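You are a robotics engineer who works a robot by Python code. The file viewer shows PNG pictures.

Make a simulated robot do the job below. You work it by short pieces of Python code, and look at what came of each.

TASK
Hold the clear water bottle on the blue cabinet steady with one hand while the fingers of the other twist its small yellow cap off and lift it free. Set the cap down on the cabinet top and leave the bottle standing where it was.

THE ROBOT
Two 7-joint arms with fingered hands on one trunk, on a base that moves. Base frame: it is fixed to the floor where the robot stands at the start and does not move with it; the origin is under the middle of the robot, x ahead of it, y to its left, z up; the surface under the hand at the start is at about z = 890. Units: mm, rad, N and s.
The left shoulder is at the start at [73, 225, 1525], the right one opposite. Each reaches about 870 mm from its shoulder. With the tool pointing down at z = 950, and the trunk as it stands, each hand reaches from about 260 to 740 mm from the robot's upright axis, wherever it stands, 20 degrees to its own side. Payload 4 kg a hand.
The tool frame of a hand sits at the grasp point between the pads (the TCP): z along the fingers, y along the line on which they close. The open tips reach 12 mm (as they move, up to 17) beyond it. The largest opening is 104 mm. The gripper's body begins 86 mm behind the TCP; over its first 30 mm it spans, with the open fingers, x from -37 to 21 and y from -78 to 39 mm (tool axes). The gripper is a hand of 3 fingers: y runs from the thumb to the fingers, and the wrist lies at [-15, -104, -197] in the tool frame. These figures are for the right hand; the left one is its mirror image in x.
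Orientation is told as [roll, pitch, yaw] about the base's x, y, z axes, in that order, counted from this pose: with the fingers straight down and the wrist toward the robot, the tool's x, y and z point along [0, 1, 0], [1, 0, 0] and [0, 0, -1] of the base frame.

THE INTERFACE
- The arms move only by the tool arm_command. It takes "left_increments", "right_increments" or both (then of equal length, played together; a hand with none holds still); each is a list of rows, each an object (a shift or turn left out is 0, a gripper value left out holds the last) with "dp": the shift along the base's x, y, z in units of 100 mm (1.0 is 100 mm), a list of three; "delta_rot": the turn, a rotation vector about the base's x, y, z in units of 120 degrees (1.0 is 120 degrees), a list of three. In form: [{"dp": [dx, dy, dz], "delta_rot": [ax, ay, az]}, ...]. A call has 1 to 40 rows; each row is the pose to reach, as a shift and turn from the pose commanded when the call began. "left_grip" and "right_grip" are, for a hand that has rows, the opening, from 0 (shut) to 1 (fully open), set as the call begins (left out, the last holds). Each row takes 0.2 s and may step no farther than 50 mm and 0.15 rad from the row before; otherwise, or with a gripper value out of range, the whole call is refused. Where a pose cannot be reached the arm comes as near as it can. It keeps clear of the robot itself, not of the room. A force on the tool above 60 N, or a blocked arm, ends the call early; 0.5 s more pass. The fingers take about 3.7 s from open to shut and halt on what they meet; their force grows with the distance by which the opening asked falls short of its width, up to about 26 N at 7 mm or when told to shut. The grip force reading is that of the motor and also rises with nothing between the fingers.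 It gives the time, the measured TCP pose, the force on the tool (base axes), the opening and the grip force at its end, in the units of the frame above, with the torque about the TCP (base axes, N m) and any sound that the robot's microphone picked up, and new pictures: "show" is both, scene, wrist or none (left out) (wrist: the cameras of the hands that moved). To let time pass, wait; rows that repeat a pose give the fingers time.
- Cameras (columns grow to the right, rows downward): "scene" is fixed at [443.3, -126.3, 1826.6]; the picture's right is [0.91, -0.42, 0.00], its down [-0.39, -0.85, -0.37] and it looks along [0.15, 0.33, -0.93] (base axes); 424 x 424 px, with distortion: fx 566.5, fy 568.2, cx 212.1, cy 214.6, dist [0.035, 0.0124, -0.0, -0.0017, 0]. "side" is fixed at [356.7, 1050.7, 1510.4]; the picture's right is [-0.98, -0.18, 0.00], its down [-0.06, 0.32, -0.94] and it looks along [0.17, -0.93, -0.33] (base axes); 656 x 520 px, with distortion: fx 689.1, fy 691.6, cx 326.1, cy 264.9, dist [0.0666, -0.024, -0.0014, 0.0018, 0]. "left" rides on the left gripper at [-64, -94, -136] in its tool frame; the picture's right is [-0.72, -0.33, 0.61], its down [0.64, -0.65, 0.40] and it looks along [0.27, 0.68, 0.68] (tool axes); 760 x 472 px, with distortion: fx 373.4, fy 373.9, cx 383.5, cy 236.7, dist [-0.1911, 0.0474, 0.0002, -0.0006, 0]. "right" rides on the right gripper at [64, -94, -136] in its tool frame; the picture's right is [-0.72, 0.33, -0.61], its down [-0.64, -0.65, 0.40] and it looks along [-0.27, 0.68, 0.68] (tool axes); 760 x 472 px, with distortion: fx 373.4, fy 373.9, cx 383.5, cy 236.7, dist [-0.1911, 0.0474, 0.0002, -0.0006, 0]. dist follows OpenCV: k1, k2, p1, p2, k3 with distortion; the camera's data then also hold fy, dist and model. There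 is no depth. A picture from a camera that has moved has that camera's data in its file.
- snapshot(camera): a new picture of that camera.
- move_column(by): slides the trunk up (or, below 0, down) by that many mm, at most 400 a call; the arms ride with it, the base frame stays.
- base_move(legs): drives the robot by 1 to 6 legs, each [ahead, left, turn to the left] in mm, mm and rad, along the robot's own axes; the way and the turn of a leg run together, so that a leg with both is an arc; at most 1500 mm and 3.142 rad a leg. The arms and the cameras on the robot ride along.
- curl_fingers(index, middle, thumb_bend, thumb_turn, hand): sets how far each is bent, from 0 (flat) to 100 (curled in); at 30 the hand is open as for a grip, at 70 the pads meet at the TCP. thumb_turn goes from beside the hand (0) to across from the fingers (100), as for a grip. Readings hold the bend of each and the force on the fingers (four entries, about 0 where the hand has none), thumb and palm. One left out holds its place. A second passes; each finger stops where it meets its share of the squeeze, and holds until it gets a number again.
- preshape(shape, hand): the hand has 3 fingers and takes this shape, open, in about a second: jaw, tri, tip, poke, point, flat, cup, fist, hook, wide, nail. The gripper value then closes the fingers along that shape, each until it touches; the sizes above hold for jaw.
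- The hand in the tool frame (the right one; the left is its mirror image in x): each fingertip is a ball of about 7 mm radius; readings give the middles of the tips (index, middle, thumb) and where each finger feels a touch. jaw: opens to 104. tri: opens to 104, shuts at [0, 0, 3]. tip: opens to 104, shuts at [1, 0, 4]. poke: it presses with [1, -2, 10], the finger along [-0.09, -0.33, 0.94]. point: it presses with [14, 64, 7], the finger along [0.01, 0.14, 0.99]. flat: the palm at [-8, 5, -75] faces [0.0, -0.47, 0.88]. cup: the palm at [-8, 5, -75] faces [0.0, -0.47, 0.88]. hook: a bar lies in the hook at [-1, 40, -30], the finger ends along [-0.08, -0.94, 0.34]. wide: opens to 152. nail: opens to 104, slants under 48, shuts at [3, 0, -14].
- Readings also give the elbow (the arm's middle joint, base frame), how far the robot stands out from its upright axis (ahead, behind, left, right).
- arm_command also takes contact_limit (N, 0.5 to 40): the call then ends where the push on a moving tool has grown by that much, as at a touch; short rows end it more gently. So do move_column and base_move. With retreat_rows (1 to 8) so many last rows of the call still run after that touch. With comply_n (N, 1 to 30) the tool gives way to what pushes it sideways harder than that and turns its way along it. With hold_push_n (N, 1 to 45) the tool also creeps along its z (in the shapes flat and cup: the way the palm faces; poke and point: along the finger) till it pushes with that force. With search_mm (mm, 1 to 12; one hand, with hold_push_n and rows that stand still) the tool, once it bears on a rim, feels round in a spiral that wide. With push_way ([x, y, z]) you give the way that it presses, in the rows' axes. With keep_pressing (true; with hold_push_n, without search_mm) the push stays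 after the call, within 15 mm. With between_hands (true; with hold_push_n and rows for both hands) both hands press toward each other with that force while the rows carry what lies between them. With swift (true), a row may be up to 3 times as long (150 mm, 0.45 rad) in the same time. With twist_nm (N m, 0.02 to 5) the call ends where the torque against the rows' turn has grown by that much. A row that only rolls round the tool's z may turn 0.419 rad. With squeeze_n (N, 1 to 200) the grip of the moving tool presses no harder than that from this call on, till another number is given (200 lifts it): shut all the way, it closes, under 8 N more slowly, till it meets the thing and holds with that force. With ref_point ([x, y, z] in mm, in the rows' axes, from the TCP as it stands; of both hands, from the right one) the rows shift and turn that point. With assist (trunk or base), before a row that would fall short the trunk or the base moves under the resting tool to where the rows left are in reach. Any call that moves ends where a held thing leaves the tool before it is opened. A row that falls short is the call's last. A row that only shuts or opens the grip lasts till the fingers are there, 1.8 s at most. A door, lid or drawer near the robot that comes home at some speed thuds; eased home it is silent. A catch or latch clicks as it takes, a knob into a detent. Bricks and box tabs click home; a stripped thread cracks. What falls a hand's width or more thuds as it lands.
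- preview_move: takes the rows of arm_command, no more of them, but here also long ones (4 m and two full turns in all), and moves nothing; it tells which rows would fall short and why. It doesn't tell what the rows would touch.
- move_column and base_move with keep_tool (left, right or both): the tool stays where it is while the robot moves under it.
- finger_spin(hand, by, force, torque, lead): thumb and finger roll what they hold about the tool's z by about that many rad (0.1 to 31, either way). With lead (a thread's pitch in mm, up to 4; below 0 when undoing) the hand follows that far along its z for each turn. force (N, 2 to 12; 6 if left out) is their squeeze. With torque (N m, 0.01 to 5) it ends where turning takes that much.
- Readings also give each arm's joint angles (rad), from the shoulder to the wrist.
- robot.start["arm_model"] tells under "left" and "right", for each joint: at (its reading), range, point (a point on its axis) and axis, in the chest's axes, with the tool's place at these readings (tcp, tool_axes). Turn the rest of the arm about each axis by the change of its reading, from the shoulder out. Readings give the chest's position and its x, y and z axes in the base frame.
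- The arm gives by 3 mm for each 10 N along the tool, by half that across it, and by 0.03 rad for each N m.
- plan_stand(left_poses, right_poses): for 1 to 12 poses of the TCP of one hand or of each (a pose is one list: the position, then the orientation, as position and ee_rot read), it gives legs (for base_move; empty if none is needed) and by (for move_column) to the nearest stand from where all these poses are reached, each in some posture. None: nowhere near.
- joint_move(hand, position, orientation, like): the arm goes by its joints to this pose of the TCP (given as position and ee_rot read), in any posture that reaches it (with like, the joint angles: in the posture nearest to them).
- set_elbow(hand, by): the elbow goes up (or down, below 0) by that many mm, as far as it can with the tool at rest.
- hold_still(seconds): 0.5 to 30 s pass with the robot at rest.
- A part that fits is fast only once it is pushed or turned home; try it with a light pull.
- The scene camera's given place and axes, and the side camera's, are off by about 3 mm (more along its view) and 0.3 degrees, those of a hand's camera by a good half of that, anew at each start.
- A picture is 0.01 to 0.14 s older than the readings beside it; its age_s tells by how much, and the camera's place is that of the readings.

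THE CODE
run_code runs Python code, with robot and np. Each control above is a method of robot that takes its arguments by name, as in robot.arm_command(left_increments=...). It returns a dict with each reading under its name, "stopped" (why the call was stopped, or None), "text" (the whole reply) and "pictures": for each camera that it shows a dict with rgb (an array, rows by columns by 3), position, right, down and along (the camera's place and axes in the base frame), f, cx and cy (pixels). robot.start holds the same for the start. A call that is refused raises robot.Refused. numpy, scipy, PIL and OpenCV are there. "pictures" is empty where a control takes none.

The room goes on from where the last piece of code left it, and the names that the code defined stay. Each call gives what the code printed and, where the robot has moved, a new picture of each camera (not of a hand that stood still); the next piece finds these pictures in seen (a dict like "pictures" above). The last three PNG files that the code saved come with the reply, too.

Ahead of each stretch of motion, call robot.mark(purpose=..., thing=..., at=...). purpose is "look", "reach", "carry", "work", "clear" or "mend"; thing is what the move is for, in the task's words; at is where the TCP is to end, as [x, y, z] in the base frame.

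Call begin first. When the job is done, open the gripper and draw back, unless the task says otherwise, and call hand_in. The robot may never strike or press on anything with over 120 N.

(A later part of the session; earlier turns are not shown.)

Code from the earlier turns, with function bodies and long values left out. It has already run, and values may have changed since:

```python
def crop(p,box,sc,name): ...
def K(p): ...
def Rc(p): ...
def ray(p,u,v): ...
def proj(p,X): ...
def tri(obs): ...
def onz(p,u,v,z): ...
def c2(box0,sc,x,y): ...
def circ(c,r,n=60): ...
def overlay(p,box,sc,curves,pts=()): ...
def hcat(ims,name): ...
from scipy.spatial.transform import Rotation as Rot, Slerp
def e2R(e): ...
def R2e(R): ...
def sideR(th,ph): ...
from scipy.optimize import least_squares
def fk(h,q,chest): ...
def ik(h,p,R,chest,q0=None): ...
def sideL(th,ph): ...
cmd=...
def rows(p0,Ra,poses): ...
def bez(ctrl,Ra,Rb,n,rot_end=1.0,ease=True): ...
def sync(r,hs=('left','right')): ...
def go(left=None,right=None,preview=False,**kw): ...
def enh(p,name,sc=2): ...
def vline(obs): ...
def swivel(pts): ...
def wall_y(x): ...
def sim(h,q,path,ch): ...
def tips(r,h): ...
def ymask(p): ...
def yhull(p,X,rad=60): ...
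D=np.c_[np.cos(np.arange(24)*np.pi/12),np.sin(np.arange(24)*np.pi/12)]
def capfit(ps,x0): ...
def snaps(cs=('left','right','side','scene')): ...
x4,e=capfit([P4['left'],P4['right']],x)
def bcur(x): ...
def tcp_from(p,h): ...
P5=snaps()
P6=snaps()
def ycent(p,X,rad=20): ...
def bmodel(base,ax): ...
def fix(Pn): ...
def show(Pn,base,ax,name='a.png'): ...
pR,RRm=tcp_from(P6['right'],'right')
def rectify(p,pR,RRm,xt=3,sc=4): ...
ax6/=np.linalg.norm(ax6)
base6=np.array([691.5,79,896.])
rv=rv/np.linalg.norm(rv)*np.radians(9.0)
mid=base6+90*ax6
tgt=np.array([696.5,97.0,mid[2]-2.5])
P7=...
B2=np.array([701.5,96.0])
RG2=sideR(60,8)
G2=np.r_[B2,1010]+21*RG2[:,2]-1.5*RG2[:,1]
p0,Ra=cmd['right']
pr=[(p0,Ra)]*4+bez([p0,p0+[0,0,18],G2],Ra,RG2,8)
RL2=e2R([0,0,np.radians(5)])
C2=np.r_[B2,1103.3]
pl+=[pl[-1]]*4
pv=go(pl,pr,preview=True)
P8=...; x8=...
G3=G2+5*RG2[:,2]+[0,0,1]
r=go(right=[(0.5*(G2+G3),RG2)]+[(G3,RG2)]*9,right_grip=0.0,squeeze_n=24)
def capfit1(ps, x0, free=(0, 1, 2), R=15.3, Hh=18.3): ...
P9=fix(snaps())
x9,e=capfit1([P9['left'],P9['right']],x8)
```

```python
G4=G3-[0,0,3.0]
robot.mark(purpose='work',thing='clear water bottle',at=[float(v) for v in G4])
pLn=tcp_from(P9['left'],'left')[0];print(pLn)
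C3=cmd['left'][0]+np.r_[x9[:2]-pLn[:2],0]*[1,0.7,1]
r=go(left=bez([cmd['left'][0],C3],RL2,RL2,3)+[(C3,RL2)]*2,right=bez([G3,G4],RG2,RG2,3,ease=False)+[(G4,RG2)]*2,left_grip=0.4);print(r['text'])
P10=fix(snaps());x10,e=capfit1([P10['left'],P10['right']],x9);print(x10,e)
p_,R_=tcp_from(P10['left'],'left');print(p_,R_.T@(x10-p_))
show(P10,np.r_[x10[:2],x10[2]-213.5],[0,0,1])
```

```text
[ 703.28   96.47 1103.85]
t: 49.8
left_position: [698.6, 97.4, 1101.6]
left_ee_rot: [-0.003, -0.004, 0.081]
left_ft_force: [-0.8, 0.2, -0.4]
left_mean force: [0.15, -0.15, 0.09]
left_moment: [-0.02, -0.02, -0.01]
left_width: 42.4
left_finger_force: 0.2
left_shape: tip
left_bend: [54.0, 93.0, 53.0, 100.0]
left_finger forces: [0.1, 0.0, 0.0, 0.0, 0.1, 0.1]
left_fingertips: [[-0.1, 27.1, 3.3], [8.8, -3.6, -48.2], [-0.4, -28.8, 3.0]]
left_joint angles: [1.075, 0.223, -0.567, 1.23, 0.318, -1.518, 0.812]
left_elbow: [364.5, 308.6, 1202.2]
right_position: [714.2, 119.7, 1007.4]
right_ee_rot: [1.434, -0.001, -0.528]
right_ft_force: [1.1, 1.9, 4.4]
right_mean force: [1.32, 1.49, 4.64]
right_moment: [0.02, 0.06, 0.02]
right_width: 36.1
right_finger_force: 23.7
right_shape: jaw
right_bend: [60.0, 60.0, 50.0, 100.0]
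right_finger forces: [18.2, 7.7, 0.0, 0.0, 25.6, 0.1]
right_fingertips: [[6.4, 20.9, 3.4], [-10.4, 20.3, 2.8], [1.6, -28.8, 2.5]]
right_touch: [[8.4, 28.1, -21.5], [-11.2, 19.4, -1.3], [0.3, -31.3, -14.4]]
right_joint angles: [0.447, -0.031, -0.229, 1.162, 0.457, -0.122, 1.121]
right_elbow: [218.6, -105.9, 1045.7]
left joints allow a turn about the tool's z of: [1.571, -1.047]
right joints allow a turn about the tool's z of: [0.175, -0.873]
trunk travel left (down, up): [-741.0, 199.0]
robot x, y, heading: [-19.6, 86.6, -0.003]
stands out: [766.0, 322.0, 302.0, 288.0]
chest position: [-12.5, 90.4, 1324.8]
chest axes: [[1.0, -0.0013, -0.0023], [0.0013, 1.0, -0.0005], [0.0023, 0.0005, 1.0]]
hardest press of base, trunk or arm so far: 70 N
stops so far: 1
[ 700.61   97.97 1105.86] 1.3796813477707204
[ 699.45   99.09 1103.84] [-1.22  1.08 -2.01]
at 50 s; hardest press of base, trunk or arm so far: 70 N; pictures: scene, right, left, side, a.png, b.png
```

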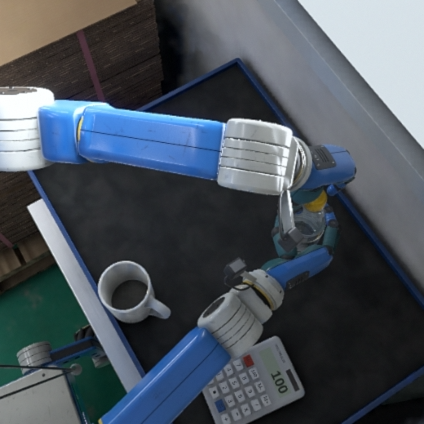

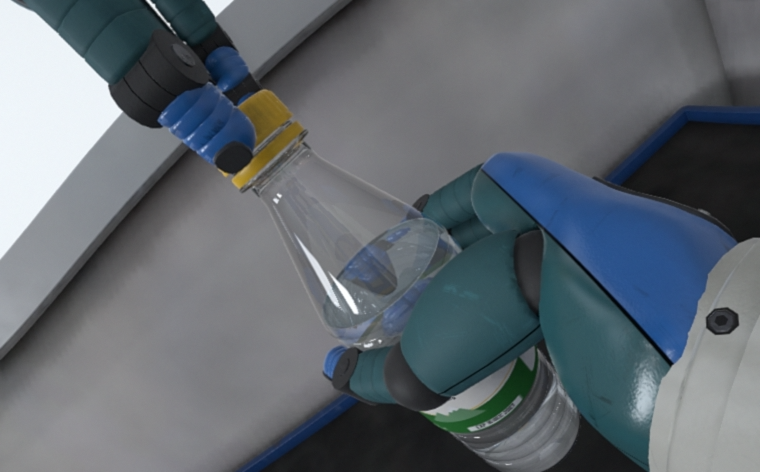

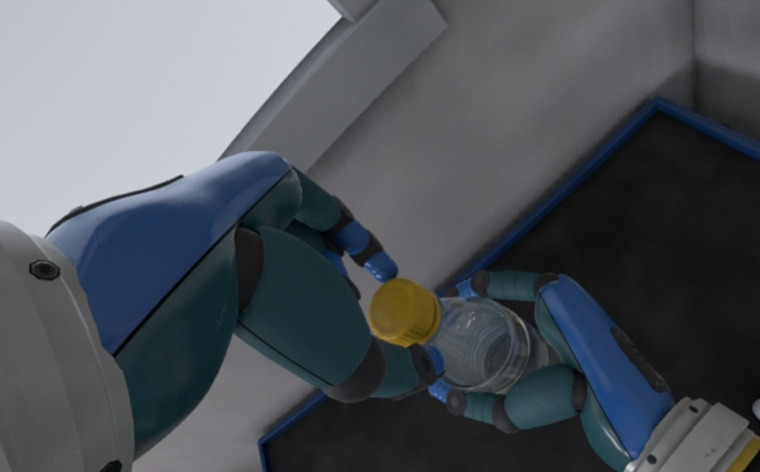

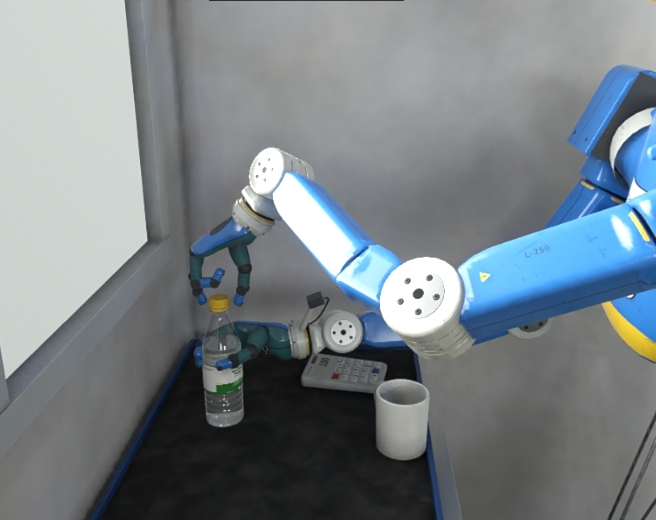

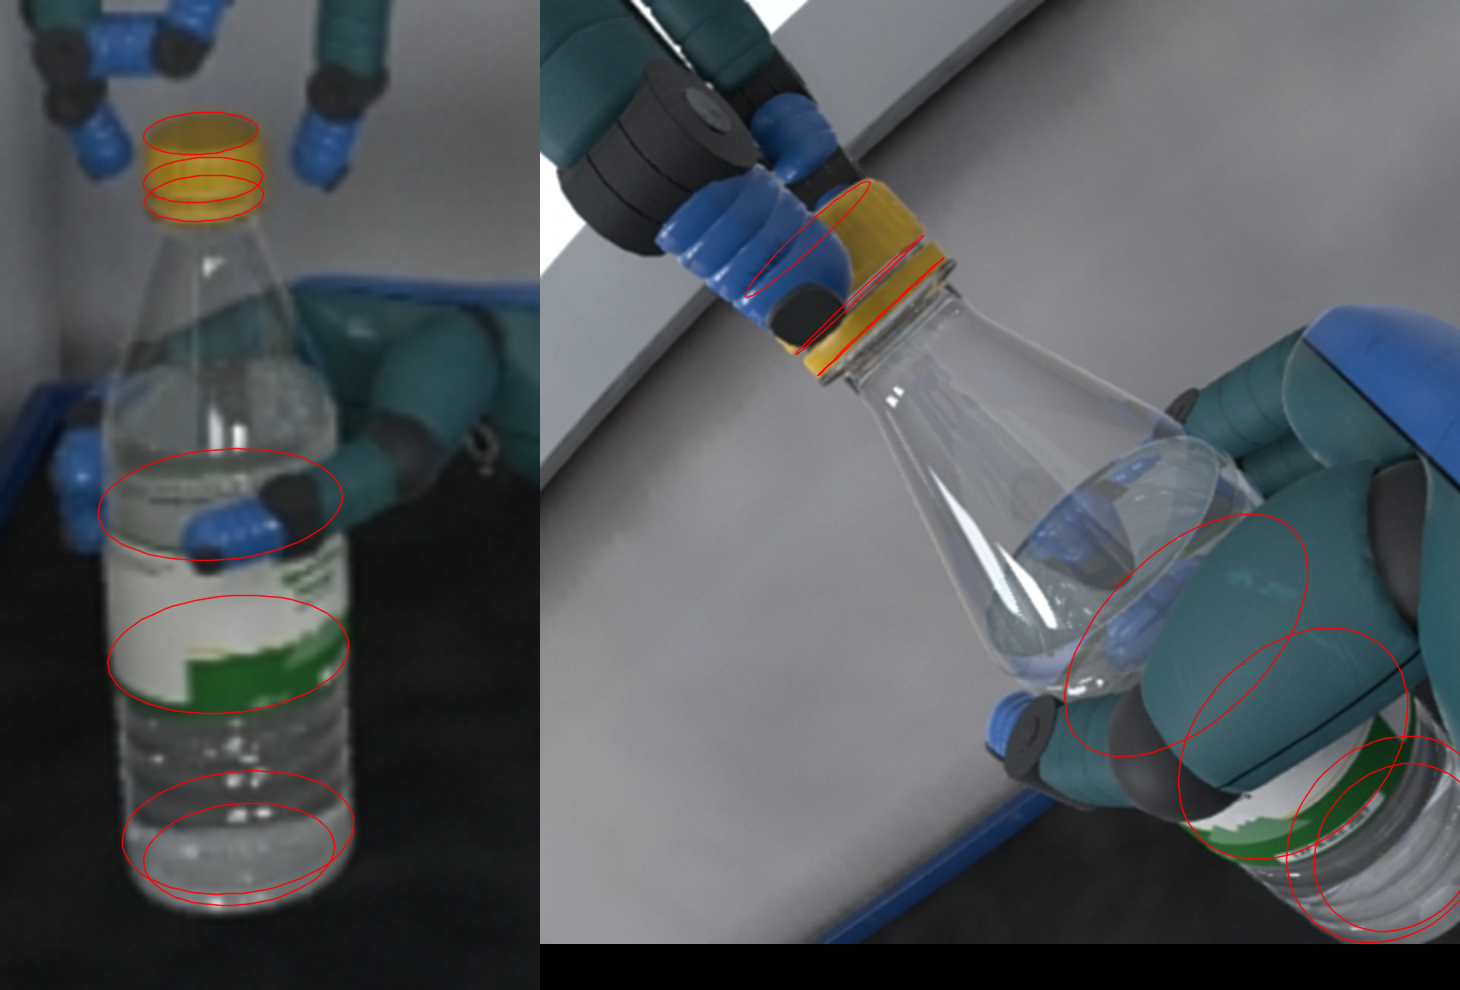

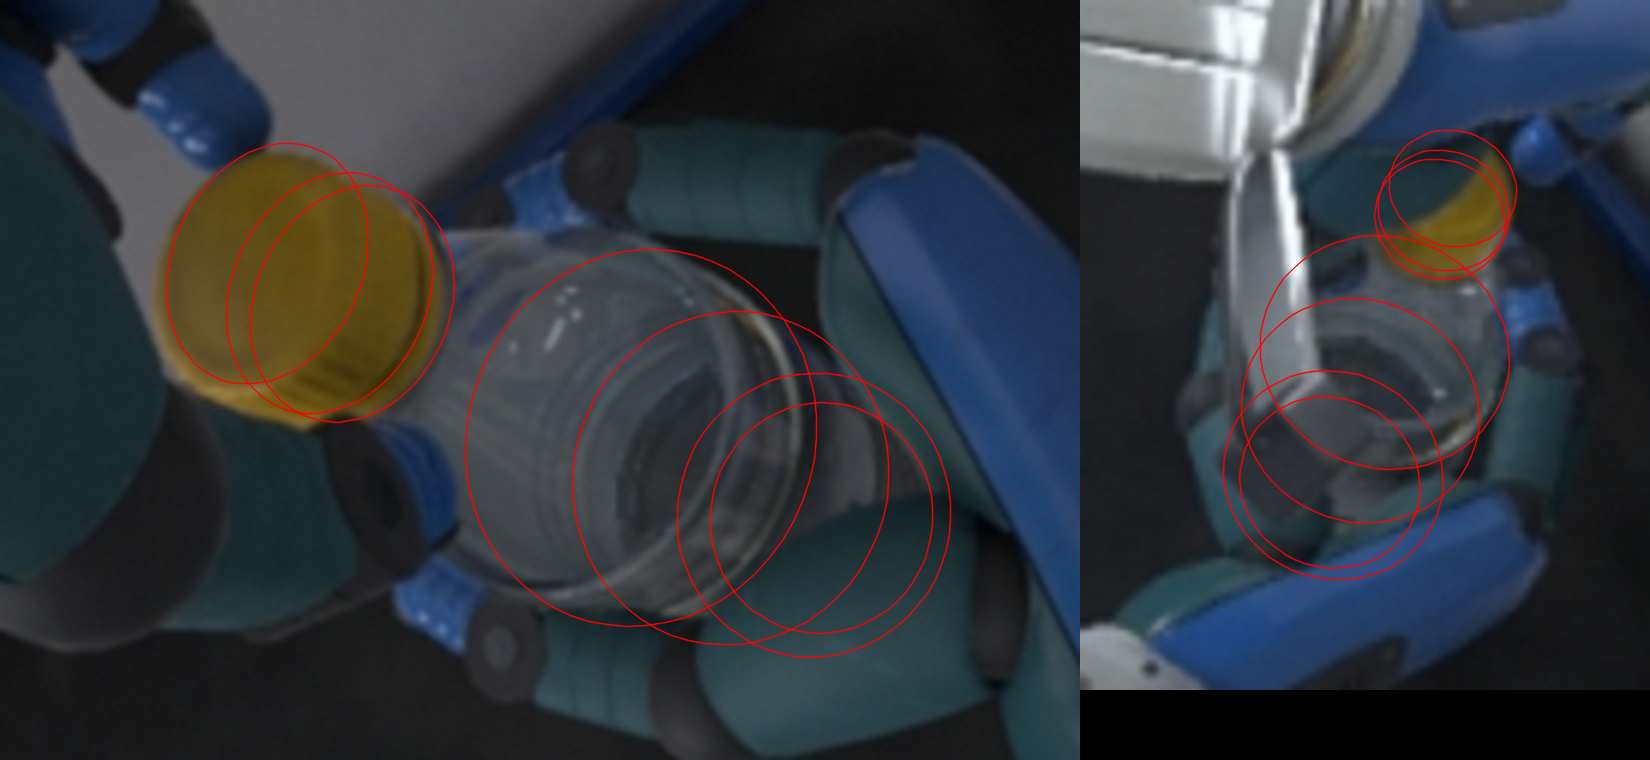

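```python
def cap_in_tool(p,zt,Hh=18.3,R=15.3):
    p_,R_=tcp_from(p,'left');sup=(yhull(p,p_,80)@D.T).max(0)+.4
    def f(v):
        Cc=np.vstack([circ((v[0],v[1],zt),R-1),circ((v[0],v[1],zt+1),R),circ((v[0],v[1],zt+Hh),R)])@R_.T+p_
        return (proj(p,Cc)@D.T).max(0)-sup
    s=least_squares(f,[1.,1.],loss='soft_l1',diff_step=1e-3);s=least_squares(f,s.x,loss='cauchy',diff_step=1e-3);return s.x,np.median(np.abs(s.fun))
print(cap_in_tool(P5['left'],-2.5),cap_in_tool(P10['left'],-2.8))
G5=G4-[0,0,3.0]
robot.mark(purpose='reach',thing='small yellow cap',at=[float(v) for v in C3])
r=go(left=[(C3,RL2)]*6,right=bez([G4,G5],RG2,RG2,2,ease=False)+[(G5,RG2)]*4,left_grip=0.0,squeeze_n=22);print(r['text'])
P11=fix(snaps());print(cap_in_tool(P11['left'],-2.8))
hcat([overlay(P11['side'],(185,275,275,440),6,[]),overlay(P11['right'],(150,40,370,240),4,[])],'a.png')
```

```text
(array([0.78, 0.4 ]), np.float64(0.47120090853315233)) (array([0.43, 0.49]), np.float64(0.5015929559381931))
t: 51.5
left_position: [697.8, 96.2, 1102.8]
left_ee_rot: [-0.002, -0.006, 0.082]
left_ft_force: [-0.1, -0.3, 0.9]
left_mean force: [0.69, -0.03, 0.31]
left_moment: [0.01, -0.04, 0.01]
left_width: 26.4
left_finger_force: 16.8
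left_shape: tip
left_bend: [60.0, 97.0, 61.0, 100.0]
left_finger forces: [18.3, 0.0, 0.0, 0.0, 19.4, 0.0]
left_fingertips: [[-2.8, 20.3, 4.0], [8.9, -3.5, -53.1], [0.0, -19.0, 3.4]]
left_touch: [[-2.4, 17.4, 4.5], -, [-0.3, -13.7, 2.1]]
left_joint angles: [1.075, 0.222, -0.569, 1.229, 0.316, -1.517, 0.812]
left_elbow: [364.5, 308.6, 1202.2]
right_position: [714.3, 119.7, 1007.3]
right_ee_rot: [1.439, -0.004, -0.529]
right_ft_force: [1.0, 0.5, 8.7]
right_mean force: [0.69, 0.94, 9.06]
right_moment: [-0.07, 0.08, -0.08]
right_width: 36.3
right_finger_force: 22.7
right_shape: jaw
right_bend: [61.0, 61.0, 50.0, 100.0]
right_finger forces: [17.1, 7.6, 0.1, 0.0, 24.2, 0.0]
right_fingertips: [[5.6, 19.8, 2.3], [-10.4, 18.5, 3.8], [1.6, -28.8, 2.5]]
right_touch: [[6.6, 28.1, -21.6], [-11.7, 18.1, -0.2], [0.9, -31.3, -14.0]]
right_joint angles: [0.45, -0.028, -0.232, 1.154, 0.463, -0.112, 1.121]
right_elbow: [220.9, -105.9, 1048.2]
left joints allow a turn about the tool's z of: [1.571, -1.047]
right joints allow a turn about the tool's z of: [0.175, -0.873]
trunk travel left (down, up): [-741.0, 199.0]
robot x, y, heading: [-19.6, 86.6, -0.003]
stands out: [766.0, 322.0, 302.0, 289.0]
chest position: [-13.1, 90.1, 1326.2]
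chest axes: [[1.0, -0.0013, -0.0016], [0.0013, 1.0, -0.0003], [0.0016, 0.0003, 1.0]]
hardest press of base, trunk or arm so far: 70 N
stops so far: 1
(array([1.43, 0.15]), np.float64(0.5520959080556906))
at 52 s; hardest press of base, trunk or arm so far: 70 N; pictures: scene, left, side, a.png
```

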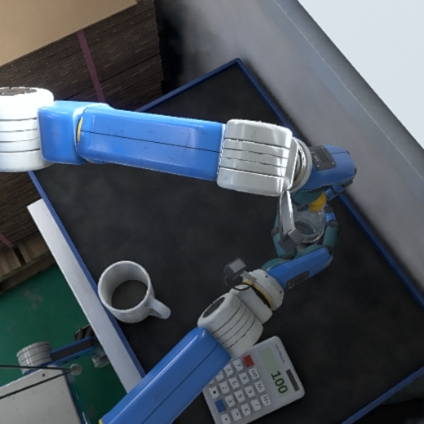

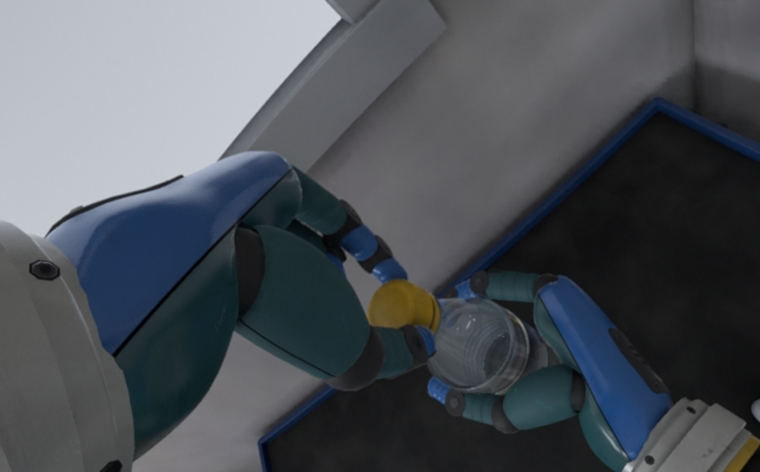

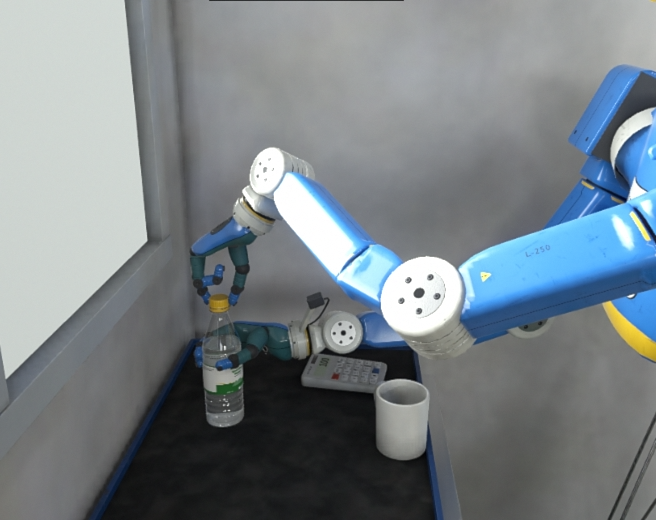

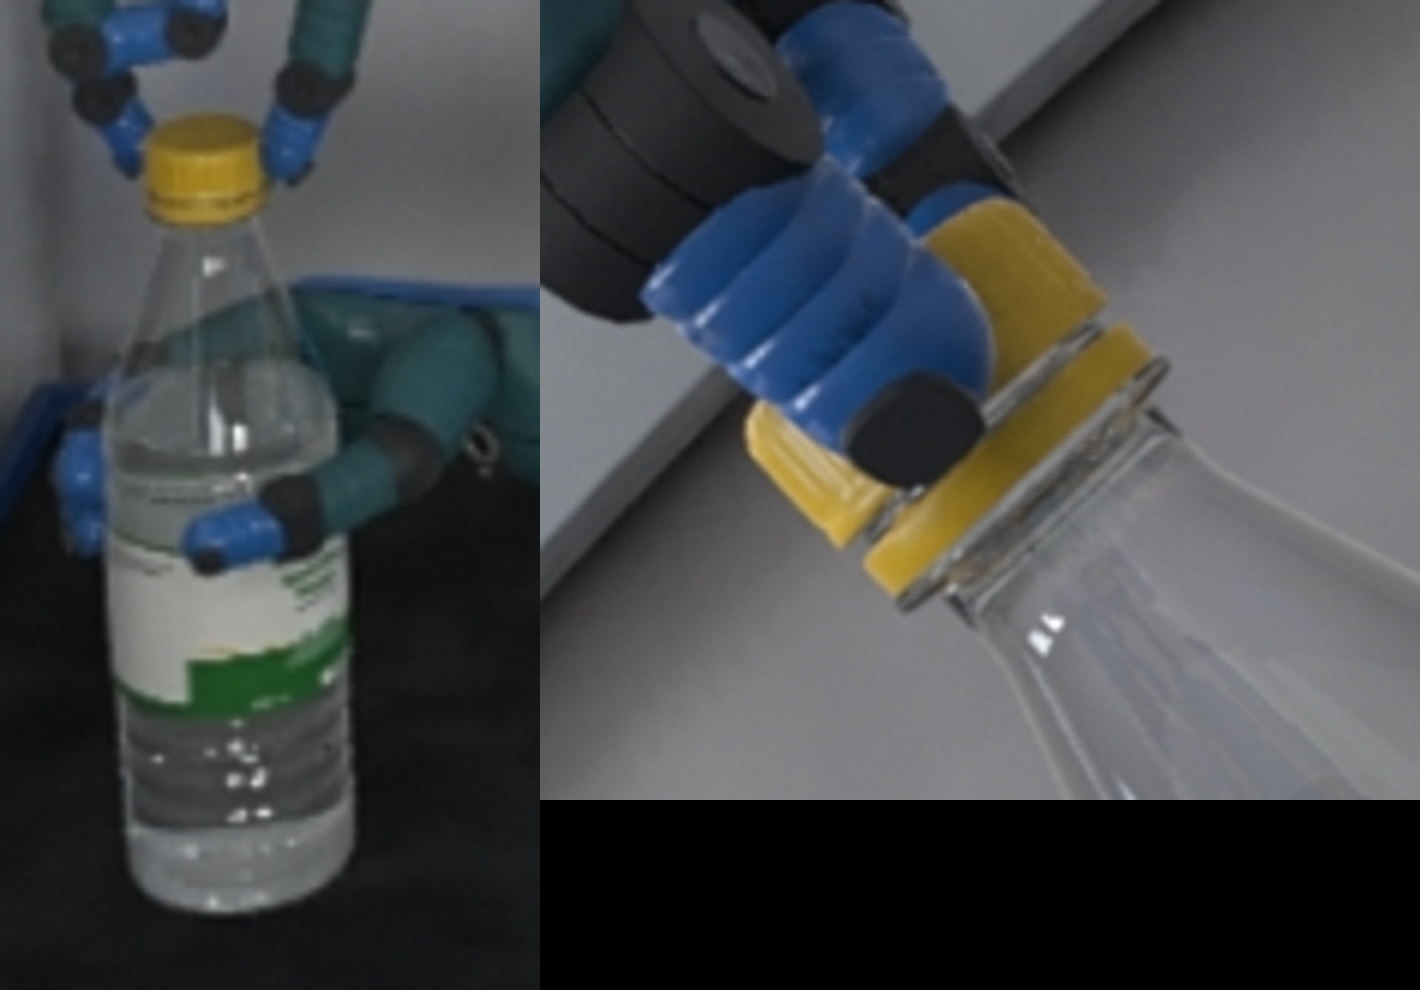

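```python
def brief(r):
    for k in ('stopped','t','left_position','left_ee_rot','left_ft_force','left_mean force','left_moment','left_width','left_finger forces','left_fingertips','left_touch','right_ft_force','right_mean force','right_moment','right_width','right_elbow','left_elbow'):
        if k in r: print(k,r[k])
    print('\n'.join(r['text'].split('\n')[-5:]))
def look(name='a.png',Pp=None):
    Pn=fix(snaps());ims=[overlay(Pn['side'],(185,275,275,440),5,[]),overlay(Pn['right'],(160,30,360,230),4,[])]
    hcat(ims,name);return Pn
def yawR(d): return e2R([0,0,np.radians(d)])
C4=C3+1.2*RL2[:,0]+[0,0,0.2]
robot.mark(purpose='work',thing='small yellow cap',at=[float(v) for v in C4])
r=go(left=bez([C3,C4],RL2,yawR(25),7,ease=False),twist_nm=0.5);brief(r)
P12=look();print(cap_in_tool(P12['left'],-2.8))
```

```text
stopped None
t 53.3
left_position [698.1, 96.1, 1103.0]
left_ee_rot [-0.008, -0.004, 0.425]
left_ft_force [3.1, -2.3, -0.3]
left_moment [-0.04, -0.02, -0.24]
left_width 24.1
left_finger forces [24.0, 0.1, 0.0, 0.1, 19.0, 0.1]
left_fingertips [[0.5, 18.8, 3.5], [8.2, -2.8, -58.7], [4.0, -19.0, 1.1]]
left_touch [[0.8, 16.0, 3.5], None, [4.9, -14.1, 2.1]]
right_ft_force [-2.3, 3.8, 9.9]
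right_moment [-0.08, 0.07, 0.09]
right_width 36.2
right_elbow [220.9, -105.9, 1048.2]
left_elbow [368.3, 276.5, 1209.7]
stands out: [765.0, 322.0, 303.0, 289.0]
chest position: [-13.2, 89.6, 1326.2]
chest axes: [[1.0, -0.0012, -0.0015], [0.0012, 1.0, 0.0001], [0.0015, -0.0001, 1.0]]
hardest press of base, trunk or arm so far: 70 N
stops so far: 1
(array([ 4.74, -0.04]), np.float64(0.6658804965590832))
at 53 s; hardest press of base, trunk or arm so far: 70 N; pictures: scene, left, side, a.png
```

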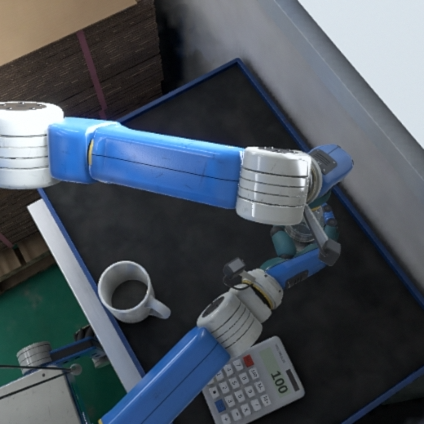

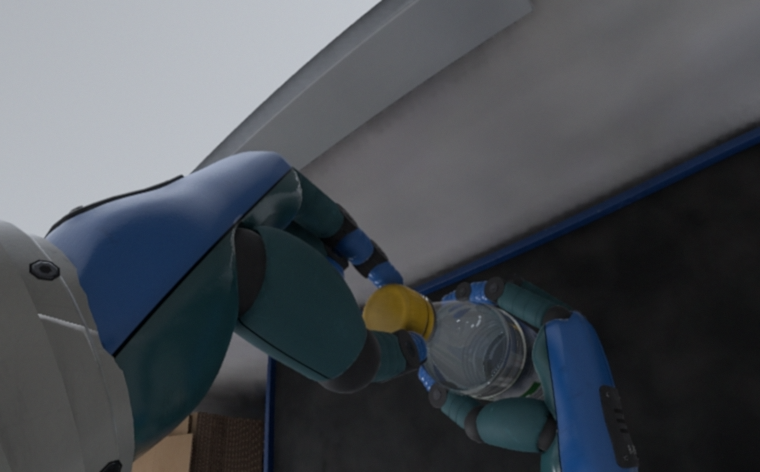

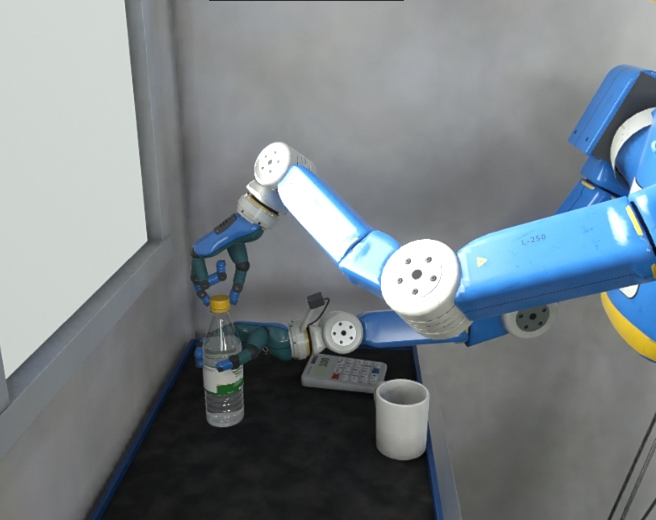

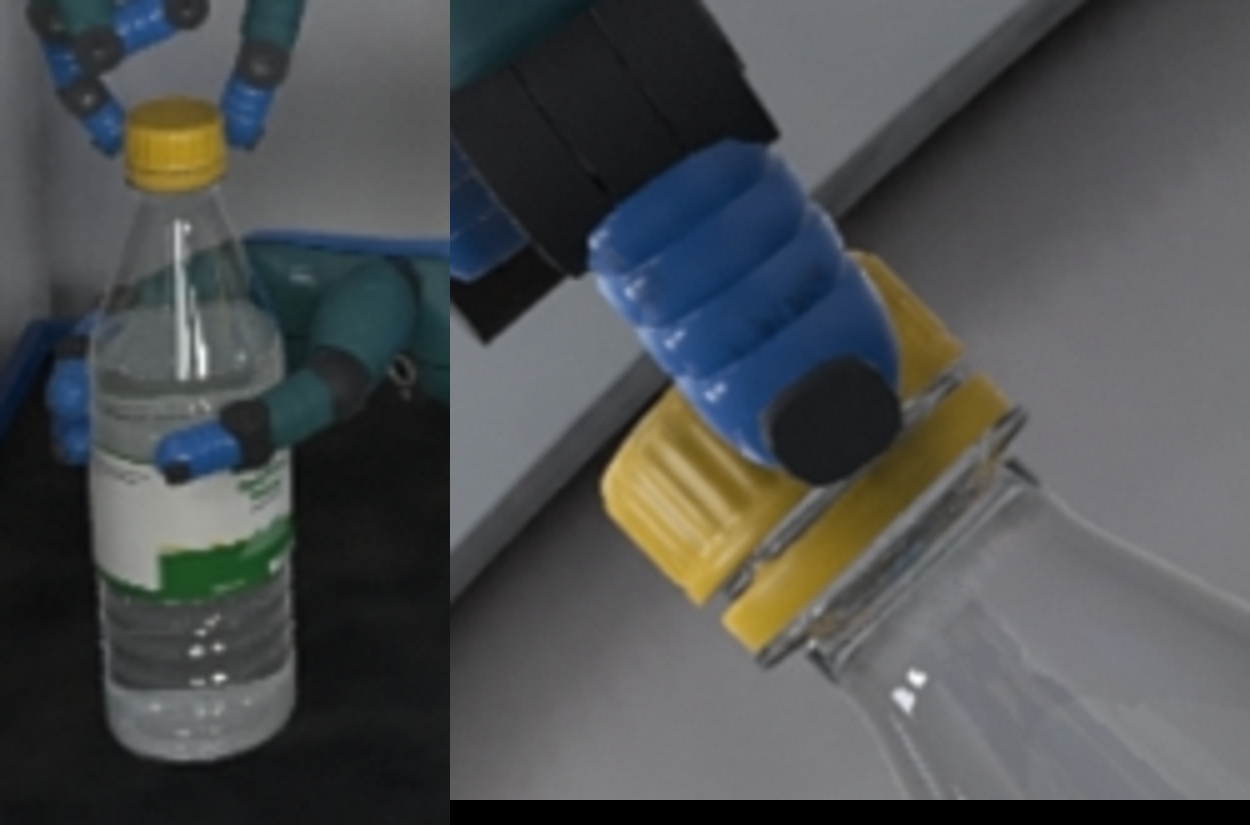

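```python
C5=C4+np.array([1.8,-1.8,0.2])
pl=bez([C4,C5],yawR(25),yawR(47),7,ease=False)
pv=go(pl,preview=True);print(pv['text'])
if 'every row is in reach' in pv['text']:
    robot.mark(purpose='work',thing='small yellow cap',at=[float(v) for v in C5])
    r=go(left=pl,twist_nm=0.3);brief(r)
    P13=look();print(cap_in_tool(P13['left'],-2.8),r['left_joint angles'])
    hcat([overlay(Pn['right'],(190,80,320,200),5,[]) for Pn in (P11,P12,P13)],'b.png')
```

```text
every row is in reach
left fingertips at the last pose, as now bent (base frame): [[713.0, 110.0, 1100.0], [691.0, 100.0, 1161.0], [684.0, 85.0, 1101.0]]
stopped None
t 55.6
left_position [700.5, 94.9, 1106.9]
left_ee_rot [-0.007, -0.008, 0.824]
left_ft_force [8.7, -0.6, 3.1]
left_moment [-0.01, 0.01, 0.04]
left_width 5.0
left_finger forces [0.0, 0.0, 0.0, 0.0, 8.7, 0.0]
left_fingertips [[0.2, 15.6, 3.8], [8.8, -4.6, -48.4], [-7.3, 2.4, 1.5]]
left_touch [None, None, [-0.1, -4.4, -2.4]]
right_ft_force [-11.6, 4.5, 8.7]
right_moment [-0.1, -0.18, -0.32]
right_width 34.7
right_elbow [212.0, -103.5, 1049.2]
left_elbow [374.2, 226.5, 1244.1]
stands out: [760.0, 322.0, 306.0, 290.0]
chest position: [-14.7, 88.3, 1324.3]
chest axes: [[1.0, -0.0013, -0.0001], [0.0013, 1.0, 0.0001], [0.0001, -0.0001, 1.0]]
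hardest press of base, trunk or arm so far: 70 N
stops so far: 1
(array([ 11.82, -10.57]), np.float64(1.647619379712816)) [1.264, 0.01, -0.532, 0.824, 0.047, -1.766, 1.415]
at 56 s; hardest press of base, trunk or arm so far: 70 N; pictures: scene, right, left, side, a.png, b.png
```

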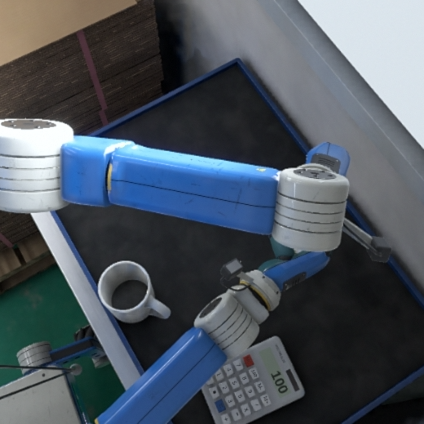

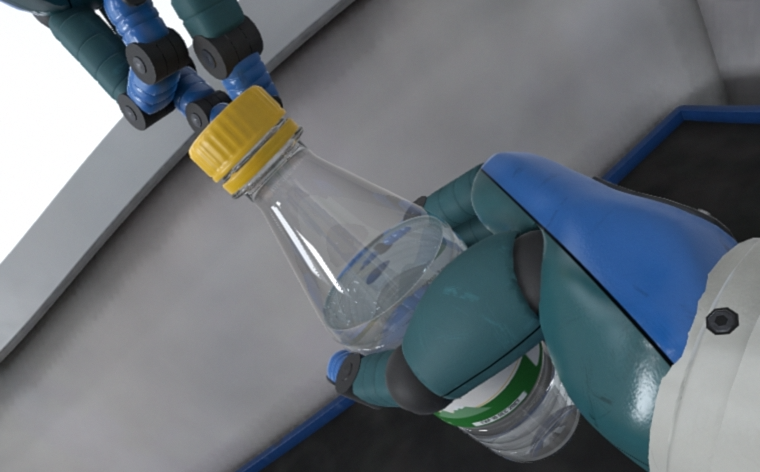

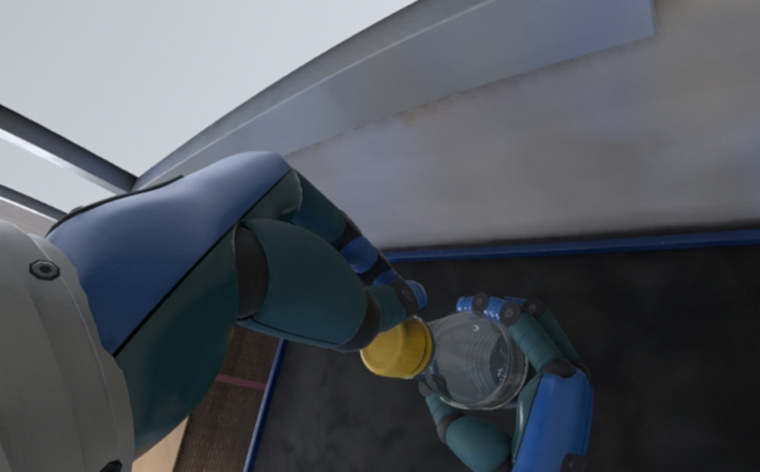

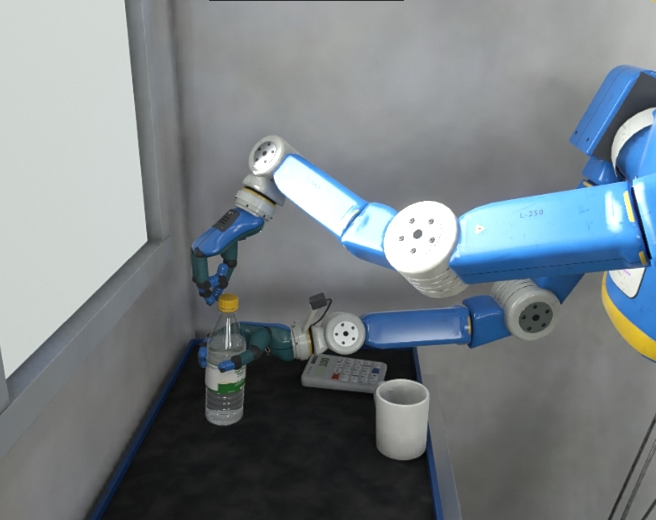

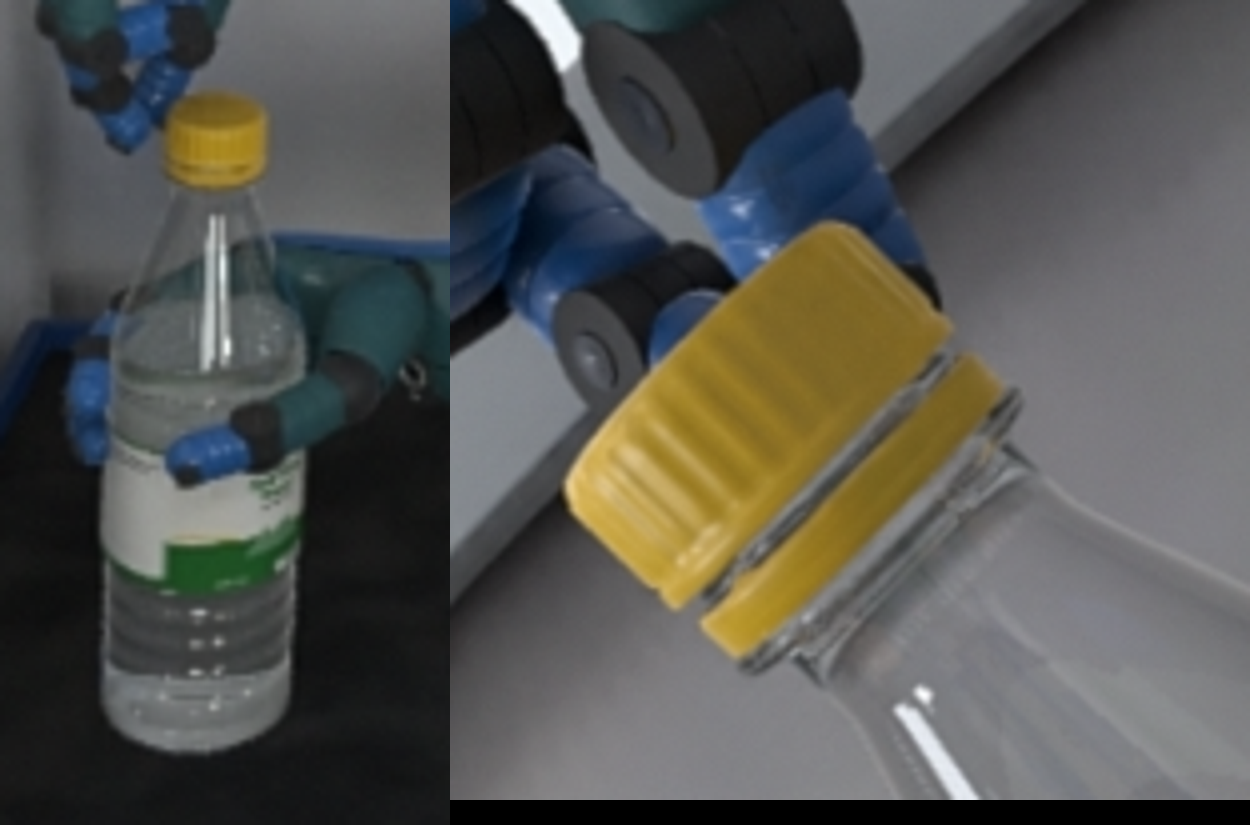

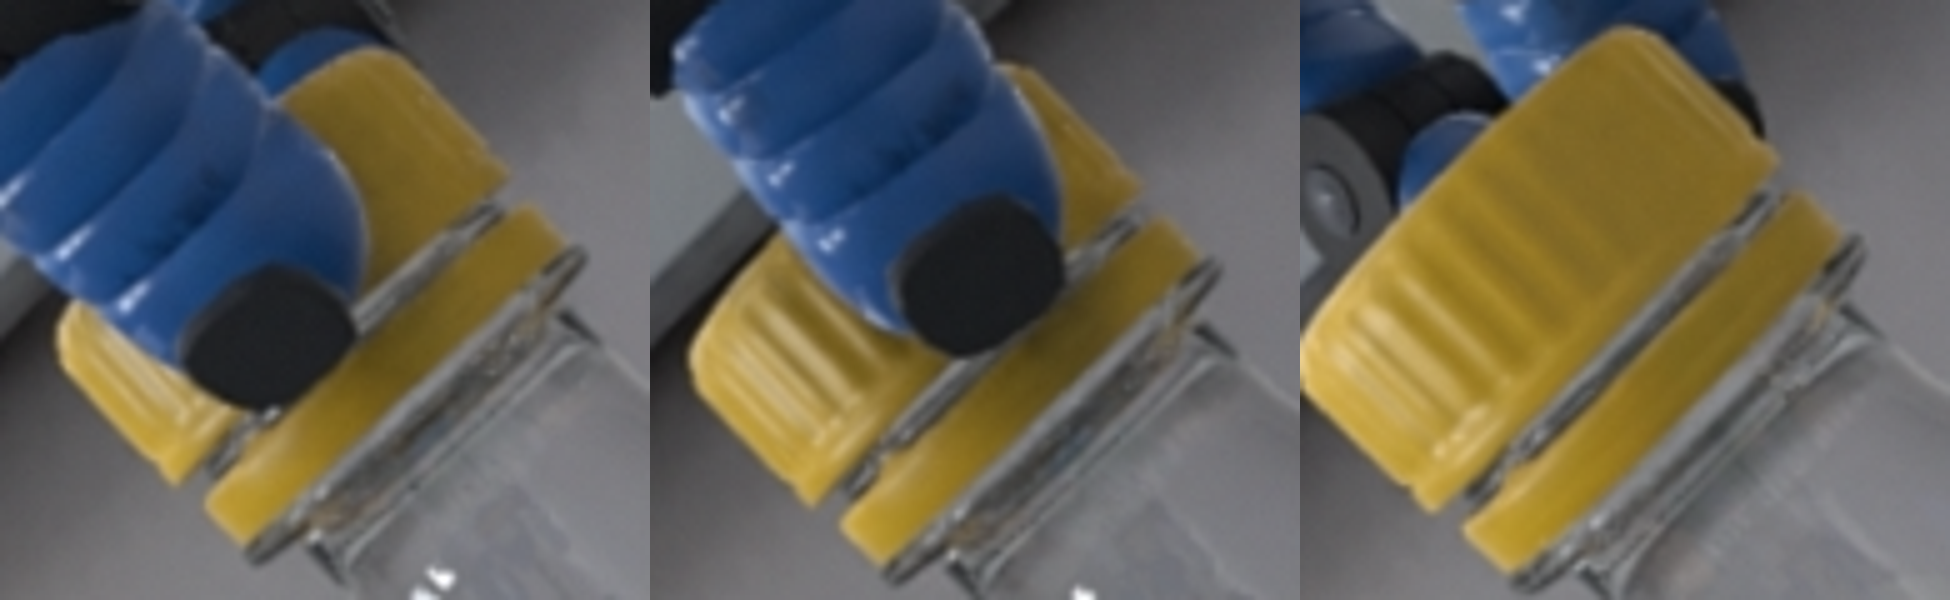

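```python
p0,Ra=cmd['left'];H2=np.array([C3[0],C3[1],1134.])
seg1=bez([p0,p0+[17,-9,1],p0+[18,-9,24]],Ra,Ra,5)
seg2=bez([seg1[-1][0],H2+[6,-3,3],H2],Ra,yawR(-35),13)
pl=seg1+seg2
pv=go(pl,preview=True);print(pv['text'])
if 'every row is in reach' in pv['text']:
    robot.mark(purpose='mend',thing='small yellow cap',at=[float(v) for v in H2])
    r=go(left=pl,left_grip=0.9);brief(r)
    if not r['stopped']:
        r=robot.preshape(shape='tri',hand='left');brief(r)
    P14=fix(snaps());x14,e=capfit1([P14['left'],P14['right']],x9);print(x14,e,tcp_from(P14['left'],'left')[0],cmd['left'][0])
    show(P14,np.r_[x14[:2],x14[2]-213.5],[0,0,1])
```

```text
every row is in reach
left fingertips at the last pose, as now bent (base frame): [[711.0, 88.0, 1130.0], [700.0, 107.0, 1182.0], [696.0, 90.0, 1133.0]]
stopped None
t 59.6
left_position [698.4, 97.5, 1134.4]
left_ee_rot [0.001, -0.006, -0.616]
left_ft_force [-0.3, -0.5, 0.4]
left_moment [0.01, 0.0, 0.02]
left_width 95.8
left_finger forces [0.0, 0.0, 0.0, 0.1, 0.1, 0.1]
left_fingertips [[0.1, 54.2, 3.6], [9.6, -4.0, -47.0], [-0.4, -55.0, 2.9]]
right_ft_force [0.5, 1.4, 5.8]
right_moment [-0.07, 0.2, 0.01]
right_width 35.1
right_elbow [221.7, -106.6, 1048.4]
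left_elbow [371.8, 334.5, 1213.4]
stands out: [769.0, 322.0, 325.0, 288.0]
chest position: [-12.1, 89.2, 1325.3]
chest axes: [[1.0, -0.0013, -0.0019], [0.0013, 1.0, -0.0005], [0.0019, 0.0005, 1.0]]
hardest press of base, trunk or arm so far: 70 N
stops so far: 1
stopped None
t 60.5
left_position [698.2, 97.1, 1134.5]
left_ee_rot [0.002, -0.007, -0.615]
left_ft_force [-0.9, 0.8, 0.1]
left_moment [-0.05, 0.0, 0.02]
left_width 94.5
left_finger forces [0.0, 0.1, 0.0, 0.0, 0.0, 0.1]
left_fingertips [[-8.3, 56.7, 3.7], [8.9, 51.5, 3.6], [-0.2, -58.5, 1.6]]
right_ft_force [-0.4, 1.1, 7.9]
right_moment [-0.02, 0.27, -0.04]
right_width 35.1
right_elbow [220.0, -102.8, 1047.1]
left_elbow [371.8, 334.5, 1213.4]
stands out: [785.0, 322.0, 325.0, 289.0]
chest position: [-12.3, 89.0, 1325.3]
chest axes: [[1.0, -0.0013, -0.0018], [0.0013, 1.0, -0.0004], [0.0018, 0.0004, 1.0]]
hardest press of base, trunk or arm so far: 70 N
stops so far: 1
[ 693.7    94.3  1107.58] 1.3086961423866867 [ 699.76   97.23 1134.86] [ 699.05   97.73 1134.  ]
at 61 s; hardest press of base, trunk or arm so far: 70 N; pictures: scene, right, left, side, a.png, b.png
```

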